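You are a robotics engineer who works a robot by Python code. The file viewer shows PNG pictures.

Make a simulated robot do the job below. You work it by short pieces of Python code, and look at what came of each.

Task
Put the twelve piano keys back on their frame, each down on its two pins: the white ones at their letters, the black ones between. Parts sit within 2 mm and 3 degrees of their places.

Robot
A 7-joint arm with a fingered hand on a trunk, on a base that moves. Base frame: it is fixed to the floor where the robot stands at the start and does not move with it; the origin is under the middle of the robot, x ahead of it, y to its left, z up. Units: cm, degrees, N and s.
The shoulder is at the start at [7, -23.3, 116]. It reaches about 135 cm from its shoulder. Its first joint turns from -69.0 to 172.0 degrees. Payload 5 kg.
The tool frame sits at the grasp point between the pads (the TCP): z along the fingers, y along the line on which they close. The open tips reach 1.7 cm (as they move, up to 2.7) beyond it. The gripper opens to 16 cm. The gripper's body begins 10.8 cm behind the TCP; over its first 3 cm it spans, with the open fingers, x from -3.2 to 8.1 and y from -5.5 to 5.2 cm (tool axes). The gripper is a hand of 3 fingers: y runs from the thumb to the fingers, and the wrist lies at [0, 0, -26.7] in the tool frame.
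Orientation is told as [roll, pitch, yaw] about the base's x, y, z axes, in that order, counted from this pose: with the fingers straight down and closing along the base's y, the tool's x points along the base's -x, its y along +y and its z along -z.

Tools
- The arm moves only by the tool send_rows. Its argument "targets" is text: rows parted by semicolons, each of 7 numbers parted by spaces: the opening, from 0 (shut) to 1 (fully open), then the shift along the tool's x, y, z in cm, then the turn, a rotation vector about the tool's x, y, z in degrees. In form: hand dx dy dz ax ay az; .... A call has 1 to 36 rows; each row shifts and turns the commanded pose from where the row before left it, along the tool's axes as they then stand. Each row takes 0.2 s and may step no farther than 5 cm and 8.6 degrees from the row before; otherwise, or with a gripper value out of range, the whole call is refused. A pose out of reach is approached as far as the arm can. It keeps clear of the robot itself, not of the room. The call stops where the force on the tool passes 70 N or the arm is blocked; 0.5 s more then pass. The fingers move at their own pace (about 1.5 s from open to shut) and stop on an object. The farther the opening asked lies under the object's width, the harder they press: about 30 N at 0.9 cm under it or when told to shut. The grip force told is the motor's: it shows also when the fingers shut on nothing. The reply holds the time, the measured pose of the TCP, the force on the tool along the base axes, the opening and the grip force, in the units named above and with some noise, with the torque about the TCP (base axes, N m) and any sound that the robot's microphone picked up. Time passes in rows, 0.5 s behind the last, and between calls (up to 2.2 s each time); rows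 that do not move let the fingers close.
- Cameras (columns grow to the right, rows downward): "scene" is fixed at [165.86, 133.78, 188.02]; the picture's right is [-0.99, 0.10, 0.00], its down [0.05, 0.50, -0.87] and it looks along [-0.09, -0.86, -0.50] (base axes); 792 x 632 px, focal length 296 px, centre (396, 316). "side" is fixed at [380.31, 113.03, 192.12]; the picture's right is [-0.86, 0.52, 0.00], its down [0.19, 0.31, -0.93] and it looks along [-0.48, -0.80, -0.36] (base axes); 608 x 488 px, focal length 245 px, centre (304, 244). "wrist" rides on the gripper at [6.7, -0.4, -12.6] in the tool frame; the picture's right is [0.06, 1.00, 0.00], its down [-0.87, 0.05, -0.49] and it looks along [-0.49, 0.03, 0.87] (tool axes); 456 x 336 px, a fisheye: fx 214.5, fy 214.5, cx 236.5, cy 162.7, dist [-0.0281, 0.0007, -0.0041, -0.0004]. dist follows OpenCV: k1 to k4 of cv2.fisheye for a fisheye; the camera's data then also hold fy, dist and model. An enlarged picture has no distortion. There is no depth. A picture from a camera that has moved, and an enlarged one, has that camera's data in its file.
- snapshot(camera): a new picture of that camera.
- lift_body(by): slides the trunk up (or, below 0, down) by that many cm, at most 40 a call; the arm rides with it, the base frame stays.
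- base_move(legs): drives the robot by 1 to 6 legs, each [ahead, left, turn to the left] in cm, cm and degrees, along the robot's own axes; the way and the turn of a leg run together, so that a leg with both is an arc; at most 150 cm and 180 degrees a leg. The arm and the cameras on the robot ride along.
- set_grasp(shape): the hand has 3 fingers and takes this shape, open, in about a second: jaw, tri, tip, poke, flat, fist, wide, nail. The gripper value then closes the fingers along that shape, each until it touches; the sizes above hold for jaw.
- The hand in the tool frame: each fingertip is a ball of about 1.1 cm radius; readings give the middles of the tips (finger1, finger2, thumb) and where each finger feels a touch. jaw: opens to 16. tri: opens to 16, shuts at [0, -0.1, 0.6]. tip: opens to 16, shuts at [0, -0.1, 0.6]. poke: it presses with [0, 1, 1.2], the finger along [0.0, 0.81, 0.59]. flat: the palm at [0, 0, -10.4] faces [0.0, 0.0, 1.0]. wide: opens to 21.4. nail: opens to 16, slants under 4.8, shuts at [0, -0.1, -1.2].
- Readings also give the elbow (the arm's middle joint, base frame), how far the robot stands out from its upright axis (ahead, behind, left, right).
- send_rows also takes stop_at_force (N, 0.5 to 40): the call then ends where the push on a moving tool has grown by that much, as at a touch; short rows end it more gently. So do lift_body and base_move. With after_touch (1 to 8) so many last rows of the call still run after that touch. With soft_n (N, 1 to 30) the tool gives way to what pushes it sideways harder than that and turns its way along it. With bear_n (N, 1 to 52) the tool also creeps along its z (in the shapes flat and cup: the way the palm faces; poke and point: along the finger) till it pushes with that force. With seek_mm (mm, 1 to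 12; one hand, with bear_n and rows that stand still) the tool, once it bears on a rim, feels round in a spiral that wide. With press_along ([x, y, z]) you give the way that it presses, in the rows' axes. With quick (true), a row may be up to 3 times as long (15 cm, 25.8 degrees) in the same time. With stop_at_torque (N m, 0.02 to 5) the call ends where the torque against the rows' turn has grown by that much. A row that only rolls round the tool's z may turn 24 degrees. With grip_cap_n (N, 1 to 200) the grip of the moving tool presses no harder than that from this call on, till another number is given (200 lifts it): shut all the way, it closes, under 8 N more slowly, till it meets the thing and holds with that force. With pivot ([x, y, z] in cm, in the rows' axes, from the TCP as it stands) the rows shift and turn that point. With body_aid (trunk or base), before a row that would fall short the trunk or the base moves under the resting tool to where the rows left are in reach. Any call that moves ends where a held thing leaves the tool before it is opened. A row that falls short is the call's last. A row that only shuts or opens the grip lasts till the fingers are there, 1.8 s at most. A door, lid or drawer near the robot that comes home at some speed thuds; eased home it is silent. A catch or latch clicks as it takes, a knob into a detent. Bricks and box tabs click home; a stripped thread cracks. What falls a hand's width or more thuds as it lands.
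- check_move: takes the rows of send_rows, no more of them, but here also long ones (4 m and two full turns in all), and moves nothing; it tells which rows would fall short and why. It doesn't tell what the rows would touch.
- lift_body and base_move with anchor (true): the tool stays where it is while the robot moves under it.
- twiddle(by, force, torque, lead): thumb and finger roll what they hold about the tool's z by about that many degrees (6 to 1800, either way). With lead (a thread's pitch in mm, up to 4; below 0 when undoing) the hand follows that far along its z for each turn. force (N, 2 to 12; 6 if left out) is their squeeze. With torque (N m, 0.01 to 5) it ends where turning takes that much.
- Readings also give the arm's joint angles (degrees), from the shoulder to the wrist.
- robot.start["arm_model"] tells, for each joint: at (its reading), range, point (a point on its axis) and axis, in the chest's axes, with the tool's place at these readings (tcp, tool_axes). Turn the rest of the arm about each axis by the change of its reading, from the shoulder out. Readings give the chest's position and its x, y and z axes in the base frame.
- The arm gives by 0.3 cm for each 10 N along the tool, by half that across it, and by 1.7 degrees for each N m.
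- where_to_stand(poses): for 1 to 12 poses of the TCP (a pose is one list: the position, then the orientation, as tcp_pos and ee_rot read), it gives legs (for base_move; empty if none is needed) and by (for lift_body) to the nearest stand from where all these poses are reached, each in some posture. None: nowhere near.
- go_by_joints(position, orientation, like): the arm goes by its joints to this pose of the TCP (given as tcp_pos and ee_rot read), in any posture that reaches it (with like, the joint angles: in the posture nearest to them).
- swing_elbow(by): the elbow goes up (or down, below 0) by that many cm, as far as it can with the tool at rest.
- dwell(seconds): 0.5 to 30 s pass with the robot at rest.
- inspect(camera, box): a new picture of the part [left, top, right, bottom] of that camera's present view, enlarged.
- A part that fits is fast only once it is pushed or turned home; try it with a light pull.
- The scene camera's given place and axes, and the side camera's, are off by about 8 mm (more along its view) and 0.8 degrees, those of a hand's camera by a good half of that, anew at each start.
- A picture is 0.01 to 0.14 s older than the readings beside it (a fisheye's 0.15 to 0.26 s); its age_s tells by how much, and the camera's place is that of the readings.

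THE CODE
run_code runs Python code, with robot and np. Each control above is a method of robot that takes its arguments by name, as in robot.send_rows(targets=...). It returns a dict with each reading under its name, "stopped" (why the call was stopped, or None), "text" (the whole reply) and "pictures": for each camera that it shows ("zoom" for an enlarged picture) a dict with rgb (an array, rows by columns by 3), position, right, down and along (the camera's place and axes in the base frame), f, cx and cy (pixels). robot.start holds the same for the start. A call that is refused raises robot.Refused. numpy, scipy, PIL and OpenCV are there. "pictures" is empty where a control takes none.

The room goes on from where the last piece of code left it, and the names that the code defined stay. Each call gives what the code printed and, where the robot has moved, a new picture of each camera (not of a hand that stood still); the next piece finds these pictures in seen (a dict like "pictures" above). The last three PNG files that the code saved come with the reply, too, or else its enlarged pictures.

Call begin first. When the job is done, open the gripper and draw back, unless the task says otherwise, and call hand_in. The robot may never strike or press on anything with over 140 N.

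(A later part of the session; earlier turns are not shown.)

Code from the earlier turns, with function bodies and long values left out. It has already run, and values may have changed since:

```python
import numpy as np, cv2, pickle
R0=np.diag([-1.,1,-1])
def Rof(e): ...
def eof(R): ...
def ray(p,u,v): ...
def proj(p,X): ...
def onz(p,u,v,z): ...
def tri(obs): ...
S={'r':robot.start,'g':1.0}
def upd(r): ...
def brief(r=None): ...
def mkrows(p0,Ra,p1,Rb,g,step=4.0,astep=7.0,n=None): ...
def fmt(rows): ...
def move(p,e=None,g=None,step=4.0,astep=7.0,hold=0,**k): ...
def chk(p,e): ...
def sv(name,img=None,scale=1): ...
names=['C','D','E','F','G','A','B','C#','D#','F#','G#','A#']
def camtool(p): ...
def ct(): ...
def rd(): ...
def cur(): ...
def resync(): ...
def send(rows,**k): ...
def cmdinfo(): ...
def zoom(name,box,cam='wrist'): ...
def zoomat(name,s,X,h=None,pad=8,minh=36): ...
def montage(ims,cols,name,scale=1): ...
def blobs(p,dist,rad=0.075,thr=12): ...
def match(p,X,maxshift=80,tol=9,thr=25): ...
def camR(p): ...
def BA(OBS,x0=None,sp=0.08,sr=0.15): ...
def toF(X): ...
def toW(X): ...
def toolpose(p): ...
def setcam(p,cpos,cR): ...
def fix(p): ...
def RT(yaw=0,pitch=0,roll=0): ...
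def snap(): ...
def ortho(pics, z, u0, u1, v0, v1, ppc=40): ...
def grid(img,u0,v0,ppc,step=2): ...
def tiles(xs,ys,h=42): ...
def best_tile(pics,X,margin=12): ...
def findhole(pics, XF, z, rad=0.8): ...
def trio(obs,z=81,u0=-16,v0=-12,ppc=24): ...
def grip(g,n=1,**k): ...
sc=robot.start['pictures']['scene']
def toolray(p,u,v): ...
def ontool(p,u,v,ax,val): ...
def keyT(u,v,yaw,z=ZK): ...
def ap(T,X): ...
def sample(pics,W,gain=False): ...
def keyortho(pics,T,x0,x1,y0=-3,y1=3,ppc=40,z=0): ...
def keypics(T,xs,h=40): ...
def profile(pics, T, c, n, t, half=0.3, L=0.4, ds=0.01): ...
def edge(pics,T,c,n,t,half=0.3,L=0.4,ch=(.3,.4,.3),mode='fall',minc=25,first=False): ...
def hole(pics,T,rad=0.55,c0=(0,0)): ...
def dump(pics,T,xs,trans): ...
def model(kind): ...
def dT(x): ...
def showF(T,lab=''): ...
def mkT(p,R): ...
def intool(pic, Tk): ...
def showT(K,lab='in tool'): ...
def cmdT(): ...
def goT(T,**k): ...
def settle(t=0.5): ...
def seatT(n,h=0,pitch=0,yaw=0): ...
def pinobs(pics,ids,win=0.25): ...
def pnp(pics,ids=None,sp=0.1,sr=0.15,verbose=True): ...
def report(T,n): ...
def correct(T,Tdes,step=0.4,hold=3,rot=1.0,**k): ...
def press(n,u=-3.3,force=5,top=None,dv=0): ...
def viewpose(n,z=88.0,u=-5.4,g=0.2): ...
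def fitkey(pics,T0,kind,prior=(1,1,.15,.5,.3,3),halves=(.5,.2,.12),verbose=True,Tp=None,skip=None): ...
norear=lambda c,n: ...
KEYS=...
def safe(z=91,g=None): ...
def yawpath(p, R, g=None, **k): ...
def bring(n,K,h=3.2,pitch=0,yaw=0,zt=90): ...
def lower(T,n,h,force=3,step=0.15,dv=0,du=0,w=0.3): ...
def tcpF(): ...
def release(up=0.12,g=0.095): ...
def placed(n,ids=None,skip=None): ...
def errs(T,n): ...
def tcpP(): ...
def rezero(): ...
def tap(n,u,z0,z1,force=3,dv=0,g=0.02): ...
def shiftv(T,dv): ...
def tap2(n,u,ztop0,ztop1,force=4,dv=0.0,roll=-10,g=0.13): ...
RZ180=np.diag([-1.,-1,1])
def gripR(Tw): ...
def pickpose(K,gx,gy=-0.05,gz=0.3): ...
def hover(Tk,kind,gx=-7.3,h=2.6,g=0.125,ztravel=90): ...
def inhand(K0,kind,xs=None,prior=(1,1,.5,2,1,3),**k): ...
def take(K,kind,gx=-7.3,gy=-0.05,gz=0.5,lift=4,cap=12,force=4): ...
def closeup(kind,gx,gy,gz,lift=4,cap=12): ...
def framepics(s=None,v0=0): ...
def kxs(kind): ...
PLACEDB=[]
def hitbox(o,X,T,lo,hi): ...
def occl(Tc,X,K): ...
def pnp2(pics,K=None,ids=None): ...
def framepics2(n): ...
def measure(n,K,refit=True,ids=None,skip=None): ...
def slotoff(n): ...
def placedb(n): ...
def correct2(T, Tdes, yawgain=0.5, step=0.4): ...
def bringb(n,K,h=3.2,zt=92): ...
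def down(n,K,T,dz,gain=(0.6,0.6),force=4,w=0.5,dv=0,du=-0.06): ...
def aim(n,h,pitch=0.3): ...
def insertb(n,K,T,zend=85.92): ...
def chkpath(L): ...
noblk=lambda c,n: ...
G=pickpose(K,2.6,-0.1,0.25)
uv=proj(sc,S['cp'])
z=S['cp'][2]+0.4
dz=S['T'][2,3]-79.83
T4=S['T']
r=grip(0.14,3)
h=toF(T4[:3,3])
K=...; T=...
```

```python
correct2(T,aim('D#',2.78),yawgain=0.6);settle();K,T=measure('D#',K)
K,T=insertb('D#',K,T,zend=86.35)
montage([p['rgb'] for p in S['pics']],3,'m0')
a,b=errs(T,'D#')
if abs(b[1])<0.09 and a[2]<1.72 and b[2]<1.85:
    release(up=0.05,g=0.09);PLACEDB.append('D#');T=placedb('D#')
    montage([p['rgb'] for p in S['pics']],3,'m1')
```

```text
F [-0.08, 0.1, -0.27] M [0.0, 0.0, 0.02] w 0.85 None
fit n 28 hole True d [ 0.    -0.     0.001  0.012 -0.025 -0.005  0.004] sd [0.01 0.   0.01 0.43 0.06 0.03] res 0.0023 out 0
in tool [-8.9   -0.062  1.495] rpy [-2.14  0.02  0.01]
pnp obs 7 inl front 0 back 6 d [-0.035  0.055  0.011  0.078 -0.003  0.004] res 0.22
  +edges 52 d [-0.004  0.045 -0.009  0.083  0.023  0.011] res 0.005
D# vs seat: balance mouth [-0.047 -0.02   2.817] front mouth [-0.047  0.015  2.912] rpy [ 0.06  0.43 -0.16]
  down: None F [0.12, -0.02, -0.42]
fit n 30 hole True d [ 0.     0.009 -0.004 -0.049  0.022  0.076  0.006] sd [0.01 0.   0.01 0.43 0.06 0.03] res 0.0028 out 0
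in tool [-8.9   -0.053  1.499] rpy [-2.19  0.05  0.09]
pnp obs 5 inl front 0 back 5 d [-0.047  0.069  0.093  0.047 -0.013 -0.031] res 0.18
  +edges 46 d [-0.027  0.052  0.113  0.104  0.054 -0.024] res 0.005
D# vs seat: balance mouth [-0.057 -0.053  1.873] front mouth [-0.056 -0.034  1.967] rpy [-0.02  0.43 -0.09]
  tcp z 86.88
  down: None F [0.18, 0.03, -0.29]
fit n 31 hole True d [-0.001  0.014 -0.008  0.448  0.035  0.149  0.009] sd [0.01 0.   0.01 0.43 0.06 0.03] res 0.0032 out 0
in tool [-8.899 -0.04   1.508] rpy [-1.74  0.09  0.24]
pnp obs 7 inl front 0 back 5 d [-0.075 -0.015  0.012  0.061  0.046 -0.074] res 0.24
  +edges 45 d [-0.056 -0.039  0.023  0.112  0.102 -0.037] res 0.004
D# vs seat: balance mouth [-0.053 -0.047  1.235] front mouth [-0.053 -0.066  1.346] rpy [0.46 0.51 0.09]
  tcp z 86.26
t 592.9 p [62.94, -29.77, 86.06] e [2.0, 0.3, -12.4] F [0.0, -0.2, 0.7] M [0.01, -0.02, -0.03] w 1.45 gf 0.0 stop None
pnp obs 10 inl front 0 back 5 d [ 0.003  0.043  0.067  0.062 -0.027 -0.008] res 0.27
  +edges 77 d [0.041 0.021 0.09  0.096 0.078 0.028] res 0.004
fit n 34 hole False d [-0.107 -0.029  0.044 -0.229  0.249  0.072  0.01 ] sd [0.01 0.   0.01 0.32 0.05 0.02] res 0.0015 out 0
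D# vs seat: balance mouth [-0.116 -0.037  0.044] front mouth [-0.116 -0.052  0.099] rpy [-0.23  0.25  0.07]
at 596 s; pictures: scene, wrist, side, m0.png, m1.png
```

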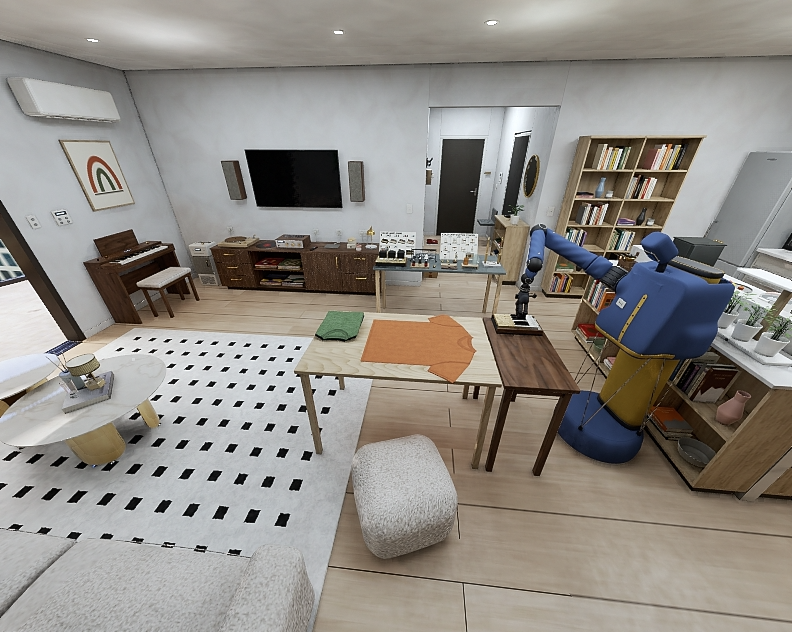

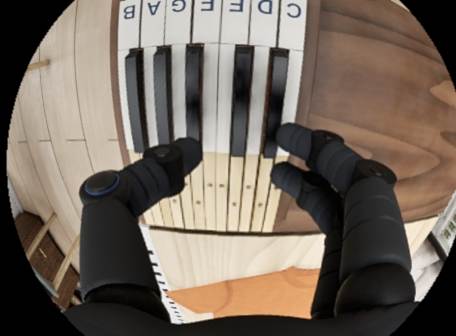

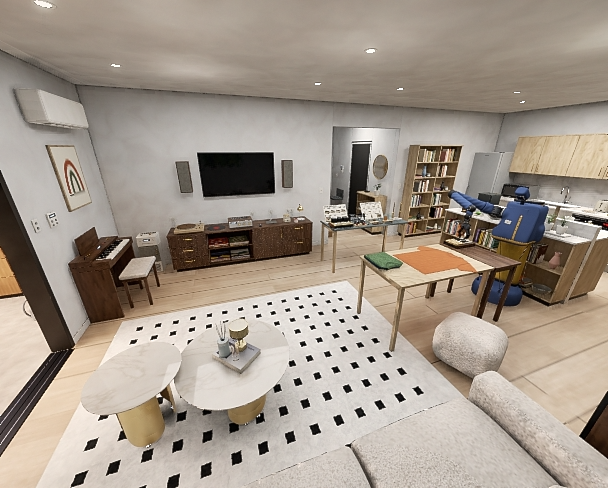

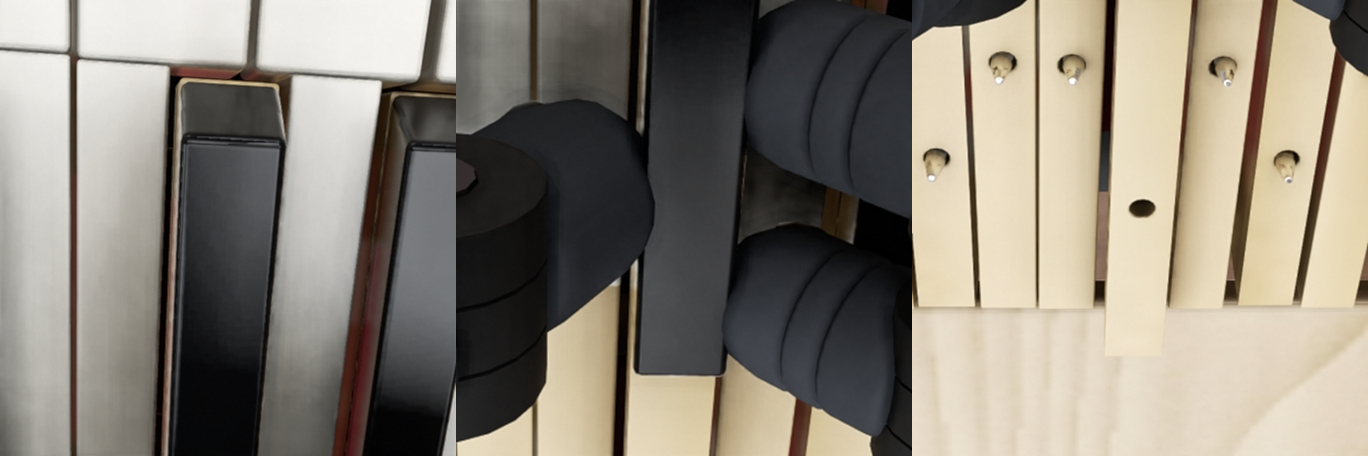

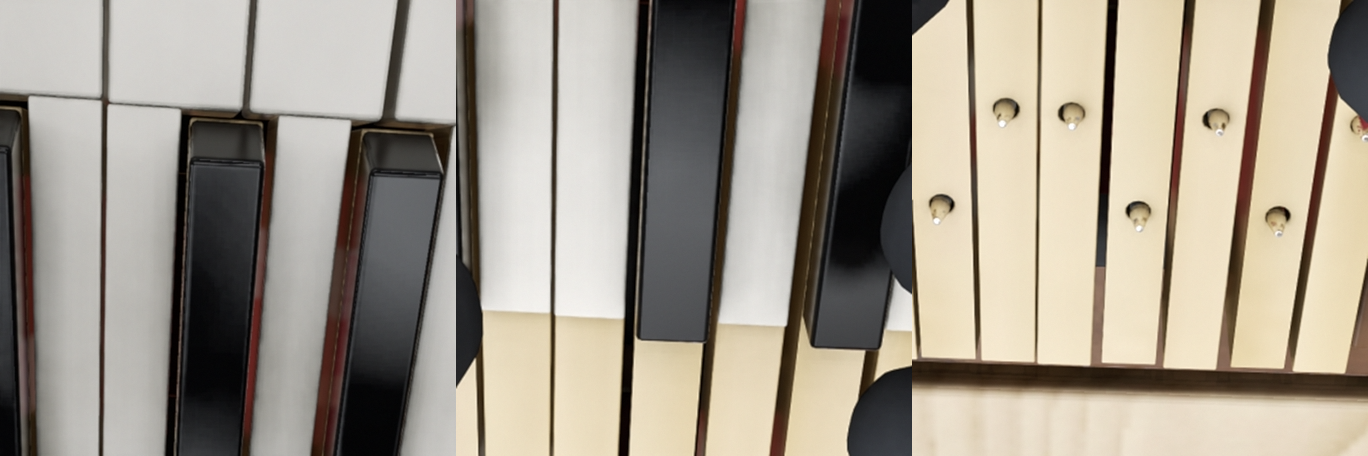

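```python
FV=[]
safe(92)
for (u,v,pt) in [(-4,3.5,8),(-4,-3.5,8),(8,0,28)]:
    move(toW([u,v,92.5]),RT(0,pt),g=1.0,step=3,hold=4);settle()
    tl=tiles([170,240,310],[45,115,185],h=44)
    Tc=pnp(tl);FV.append([setcam(p,Tc[:3,3],Tc[:3,:3]) for p in tl])
import io,contextlib
for n in names:
    kind='w' if len(n)==1 else 'b'
    sk=(lambda c,nn:nn[2]==1 or (nn[1]!=0 and -14<c[0]<-3.5)) if kind=='w' else (lambda c,nn:nn[2]==1 or c[0]<-5)
    T=fitkey(FV,seatT(n),kind,prior=(.1,.1,.3,1,1,1),halves=(.15,.1),skip=sk,verbose=False);report(T,n)
move(toW([-9,0,97]),RT(0,15),step=3,hold=4);settle()
tl=[fix(snap())]+tiles([200,280],[50,125,200])
sv('o1',grid(ortho(tl,83.6,-24,10,-12,12,30),-24,-12,30))
uv=proj(sc,toW([-6,0,82]));zoom('s1',[uv[0]-30,uv[1]-20,uv[0]+30,uv[1]+20],'scene');sv('s1')
```

```text
pnp obs 15 inl front 0 back 11 d [-0.055  0.029  0.091 -0.044 -0.052 -0.05 ] res 0.44
pnp obs 16 inl front 0 back 12 d [-0.083  0.003  0.096 -0.004 -0.03   0.011] res 0.32
pnp obs 20 inl front 0 back 6 d [ 0.021  0.005  0.095  0.007  0.029 -0.107] res 0.45
C vs seat: balance mouth [0.014 0.056 0.048] front mouth [0.014 0.052 0.067] rpy [0.19 0.1  0.02]
D vs seat: balance mouth [ 0.034 -0.031  0.048] front mouth [ 0.034 -0.01   0.067] rpy [ 0.2  0.1 -0.1]
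E vs seat: balance mouth [ 0.029 -0.029  0.049] front mouth [0.029 0.017 0.068] rpy [ 0.03  0.09 -0.23]
F vs seat: balance mouth [-0.001  0.027  0.02 ] front mouth [-0.001  0.055  0.009] rpy [-0.21 -0.06 -0.14]
G vs seat: balance mouth [0.037 0.032 0.015] front mouth [ 0.037 -0.007  0.003] rpy [ 0.13 -0.06  0.19]
A vs seat: balance mouth [0.03  0.019 0.048] front mouth [0.03  0.054 0.067] rpy [ 0.04  0.09 -0.17]
B vs seat: balance mouth [-0.018  0.06   0.049] front mouth [-0.018  0.038  0.062] rpy [0.31 0.07 0.11]
C# vs seat: balance mouth [-0.041  0.066  0.021] front mouth [-0.04  -0.003  0.144] rpy [0.49 0.56 0.32]
D# vs seat: balance mouth [-0.034 -0.014  0.02 ] front mouth [-0.034 -0.039  0.161] rpy [0.16 0.65 0.12]
F# vs seat: balance mouth [-0.022  0.019  0.012] front mouth [-0.021  0.046  0.151] rpy [-0.32  0.64 -0.13]
G# vs seat: balance mouth [ 0.    -0.048  0.019] front mouth [0.001 0.005 0.137] rpy [-0.17  0.54 -0.24]
A# vs seat: balance mouth [-0.044 -0.002  0.026] front mouth [-0.043 -0.022  0.095] rpy [-0.28  0.32  0.09]
at 606 s; pictures: scene, wrist, side, o1.png, s1.png
```

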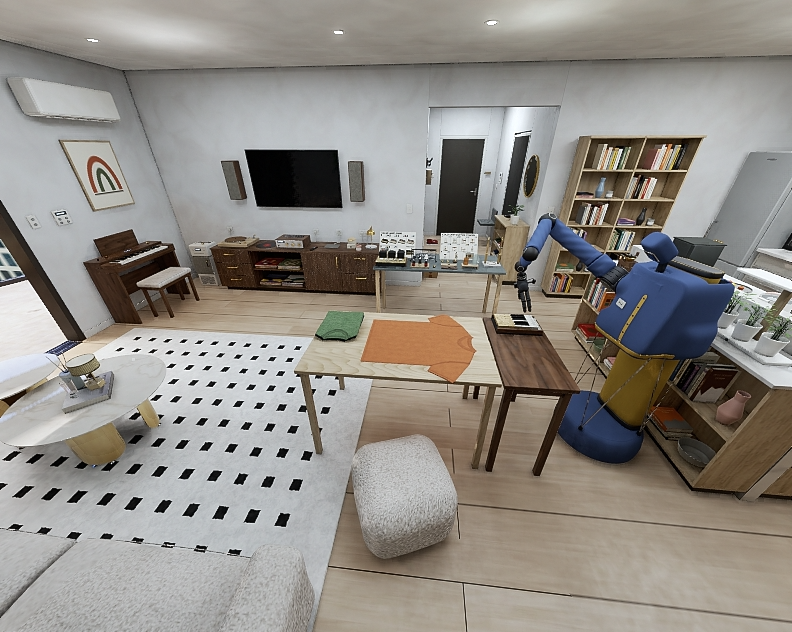

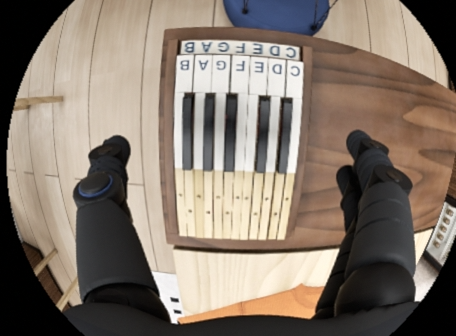

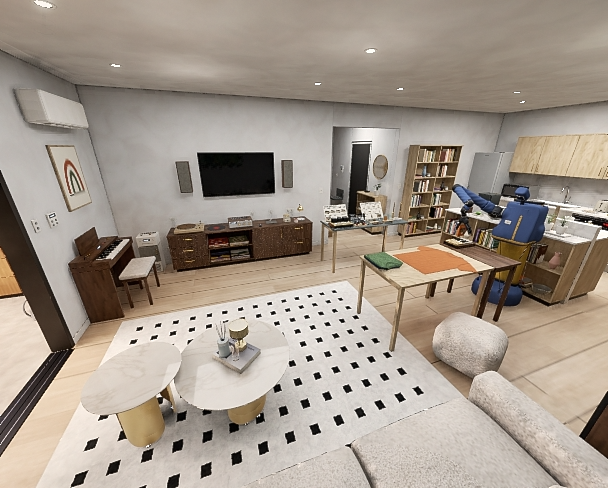

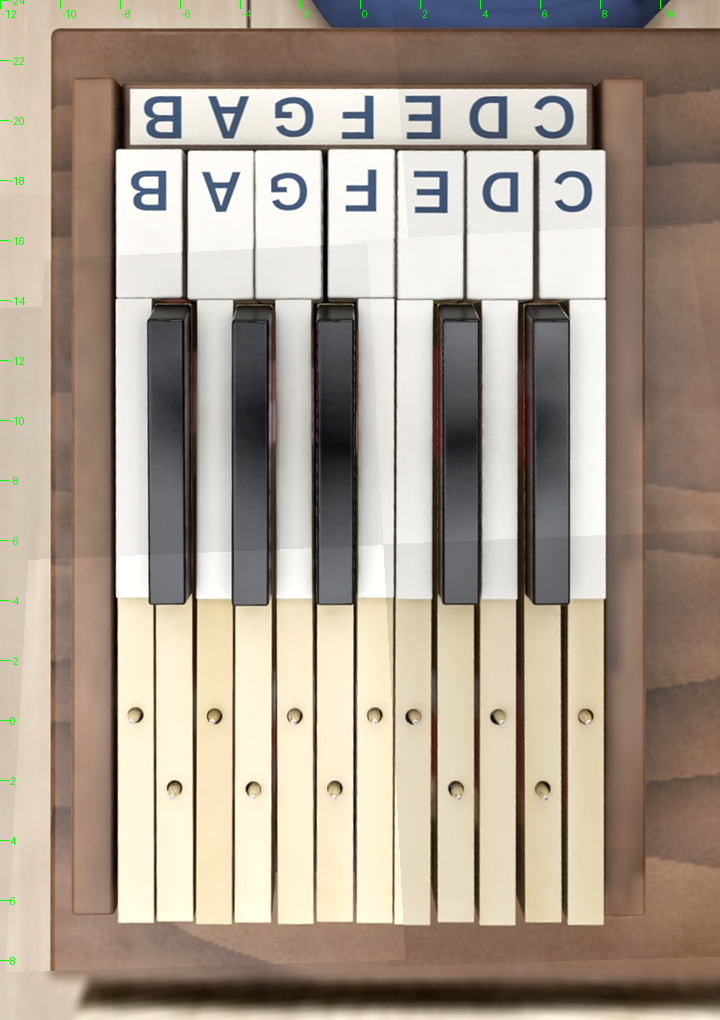

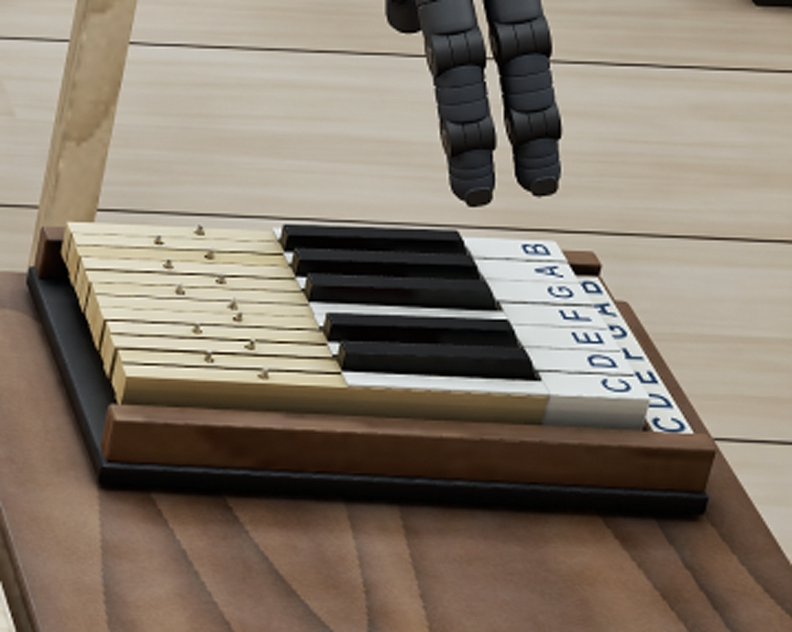

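```python
def view(u,v,z,pt,ys):
    move(toW([u,v,z]),RT(0,pt),step=3,hold=4);settle()
    tl=tiles([175,240,305],ys,h=42);Tc=pnp(tl);return [setcam(p,Tc[:3,3],Tc[:3,:3]) for p in tl]
Va=view(-6,0,92,4,[45,115,185]);Vb=view(-22,0,92,0,[115,175,235])
def stereo(T,x,z,y,n,kw):
    L=[]
    for V in(Va,Vb):
        e=edge(V,T,[x,y,z],n,[0,1,0],L=.5,**kw)
        if e is None: return None
        L.append((toF(e[2])[[0,2]],toF(e[1])[[0,2]]))
    (o1,a),(o2,b)=L;t=np.linalg.solve(np.c_[a-o1,-(b-o2)],o2-o1);return (o1+t[0]*(a-o1)).round(3)
for n in names[7:]:
    T=seatT(n)
    print(n,'rear top edge',stereo(T,-6.52,1.2,0,[1,0,0],dict(mode='rise',half=.25)),'front top edge',stereo(T,-15.63,1.2,0,[1,0,0],dict(mode='line',half=.2,minc=1)))
for n in 'DGA': print(n,'seam',stereo(seatT(n),-14,.2,0,[1,0,0],dict(mode='line',half=.25,minc=2)),'ivory end',stereo(seatT(n),-4,.2,0,[1,0,0],dict(ch=(0,0,1),half=.25)))
sv('o1',np.vstack([grid(ortho(V,84.65,-15.5,-11,-9,9,55),-15.5,-9,55,1) for V in(Va,Vb)]+[grid(ortho(V,84.65,-5.5,-2.5,-9,9,55),-5.5,-9,55,1) for V in(Va,Vb)]))
```

```text
pnp obs 14 inl front 0 back 10 d [-0.054 -0.015  0.107  0.068  0.051 -0.115] res 0.47
pnp obs 12 inl front 0 back 9 d [-0.015  0.058  0.098  0.033 -0.043  0.072] res 0.28
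C# rear top edge [-4.037 84.564] front top edge [-13.231  84.87 ]
D# rear top edge [-4.045 84.57 ] front top edge [-13.237  84.86 ]
F# rear top edge [-4.045 84.587] front top edge [-13.236  84.574]
G# rear top edge [-4.043 84.613] front top edge [-13.247  84.613]
A# rear top edge [-4.08  84.601] front top edge None
D seam [-13.973  83.611] ivory end [-3.932 83.596]
G seam [-13.997  83.628] ivory end [-3.964 83.612]
A seam [-13.985  83.628] ivory end [-3.974 83.621]
at 611 s; pictures: scene, wrist, side, o1.png
```

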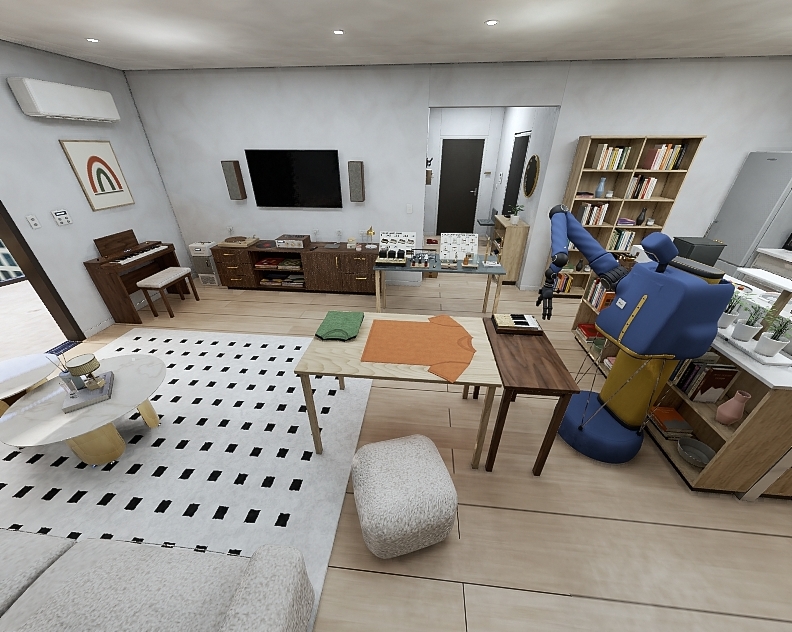

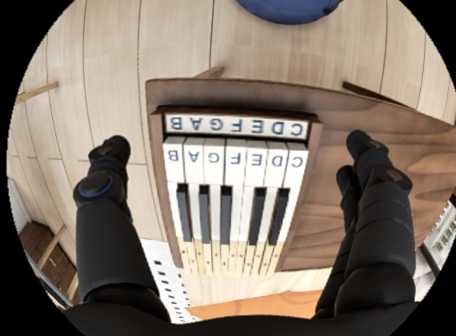

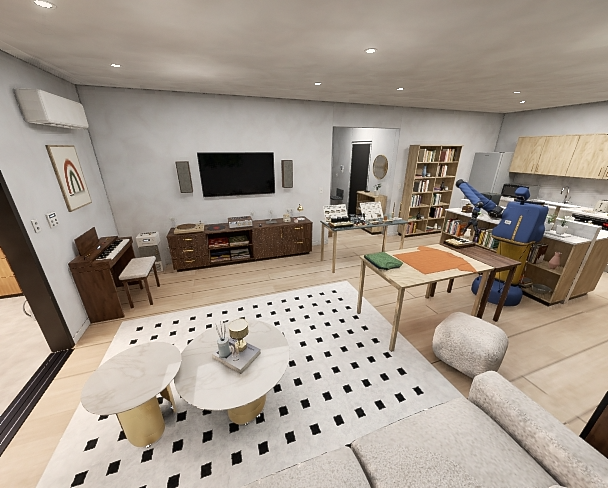

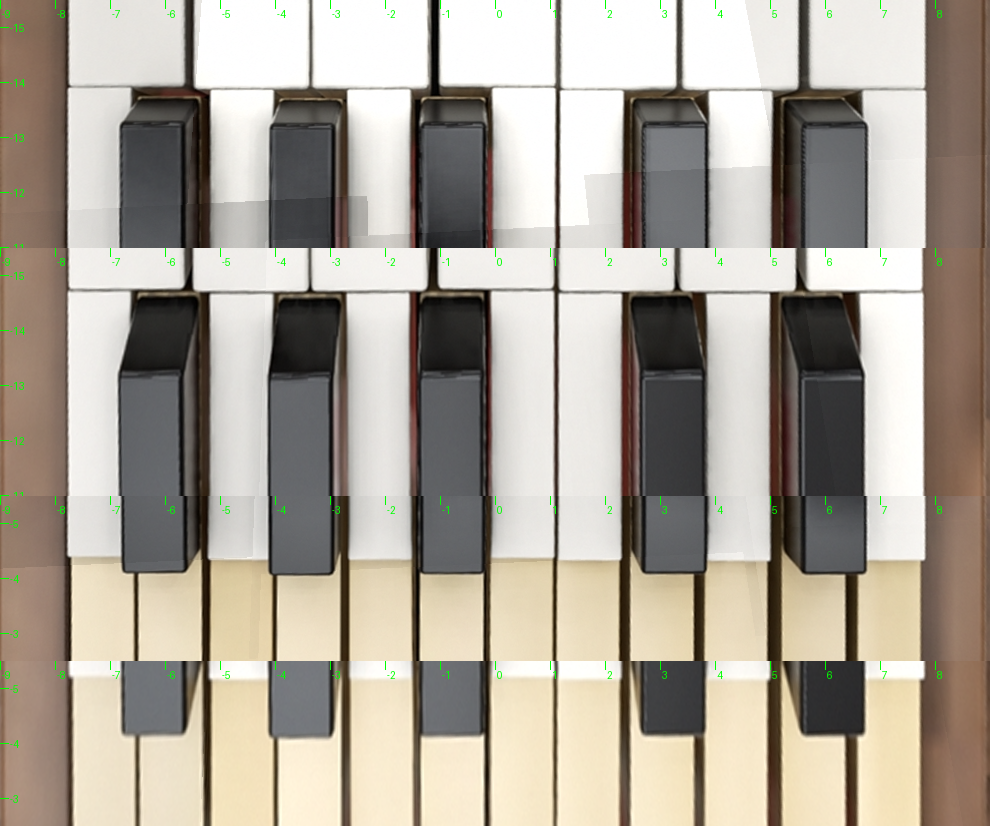

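```python
move([S['cp'][0],S['cp'][1],106],RT(0),g=1.0,step=3)
move([58,5,108],RT(0),g=1.0,step=3,hold=3);r=settle(2);brief()
uv=proj(sc,toW([-6,15,80]));zoom('s1',[uv[0]-65,uv[1]-50,uv[0]+65,uv[1]+55],'scene');sv('s1')
```

```text
t 619.1 p [58.26, 4.93, 108.08] e [-0.1, -0.1, -12.2] F [0.6, 0.4, -0.5] M [-0.02, -0.01, 0.0] w 15.94 gf 0.2 stop None
at 619 s; pictures: scene, wrist, side, s1.png
```

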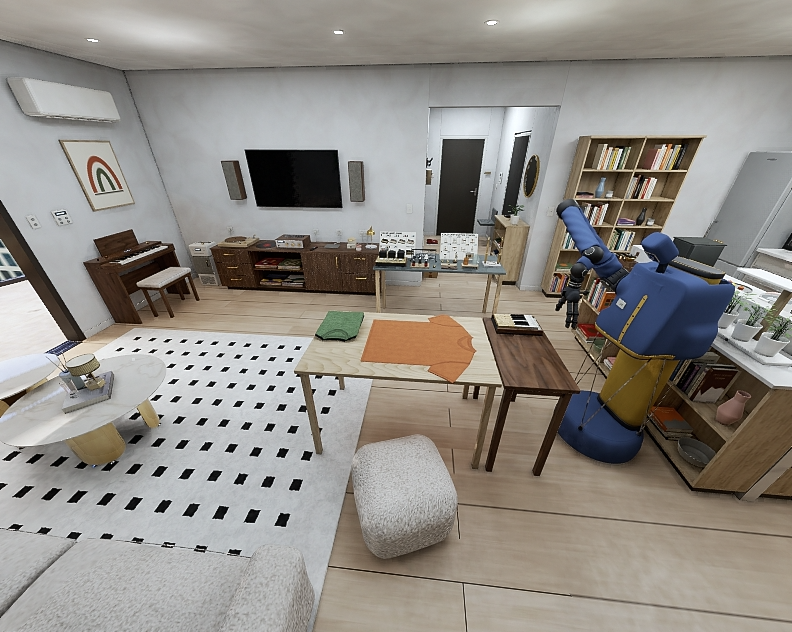

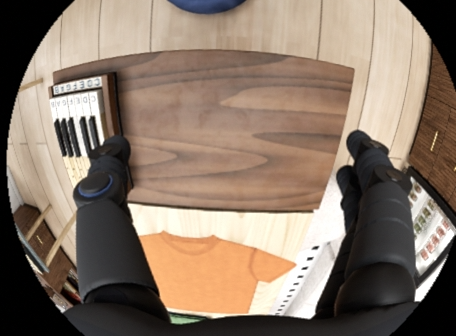

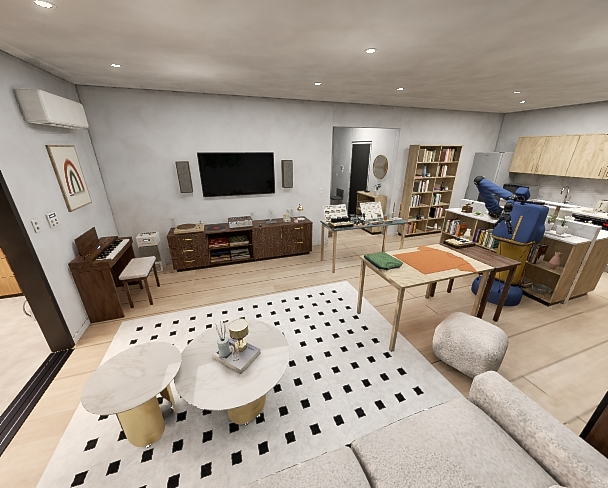

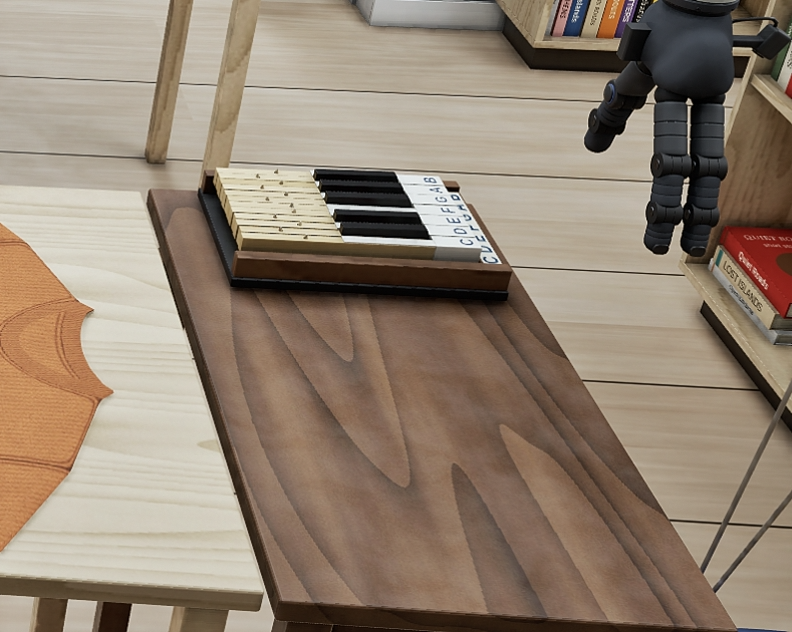

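Request:
hand_in()

```text
Handed in.
```

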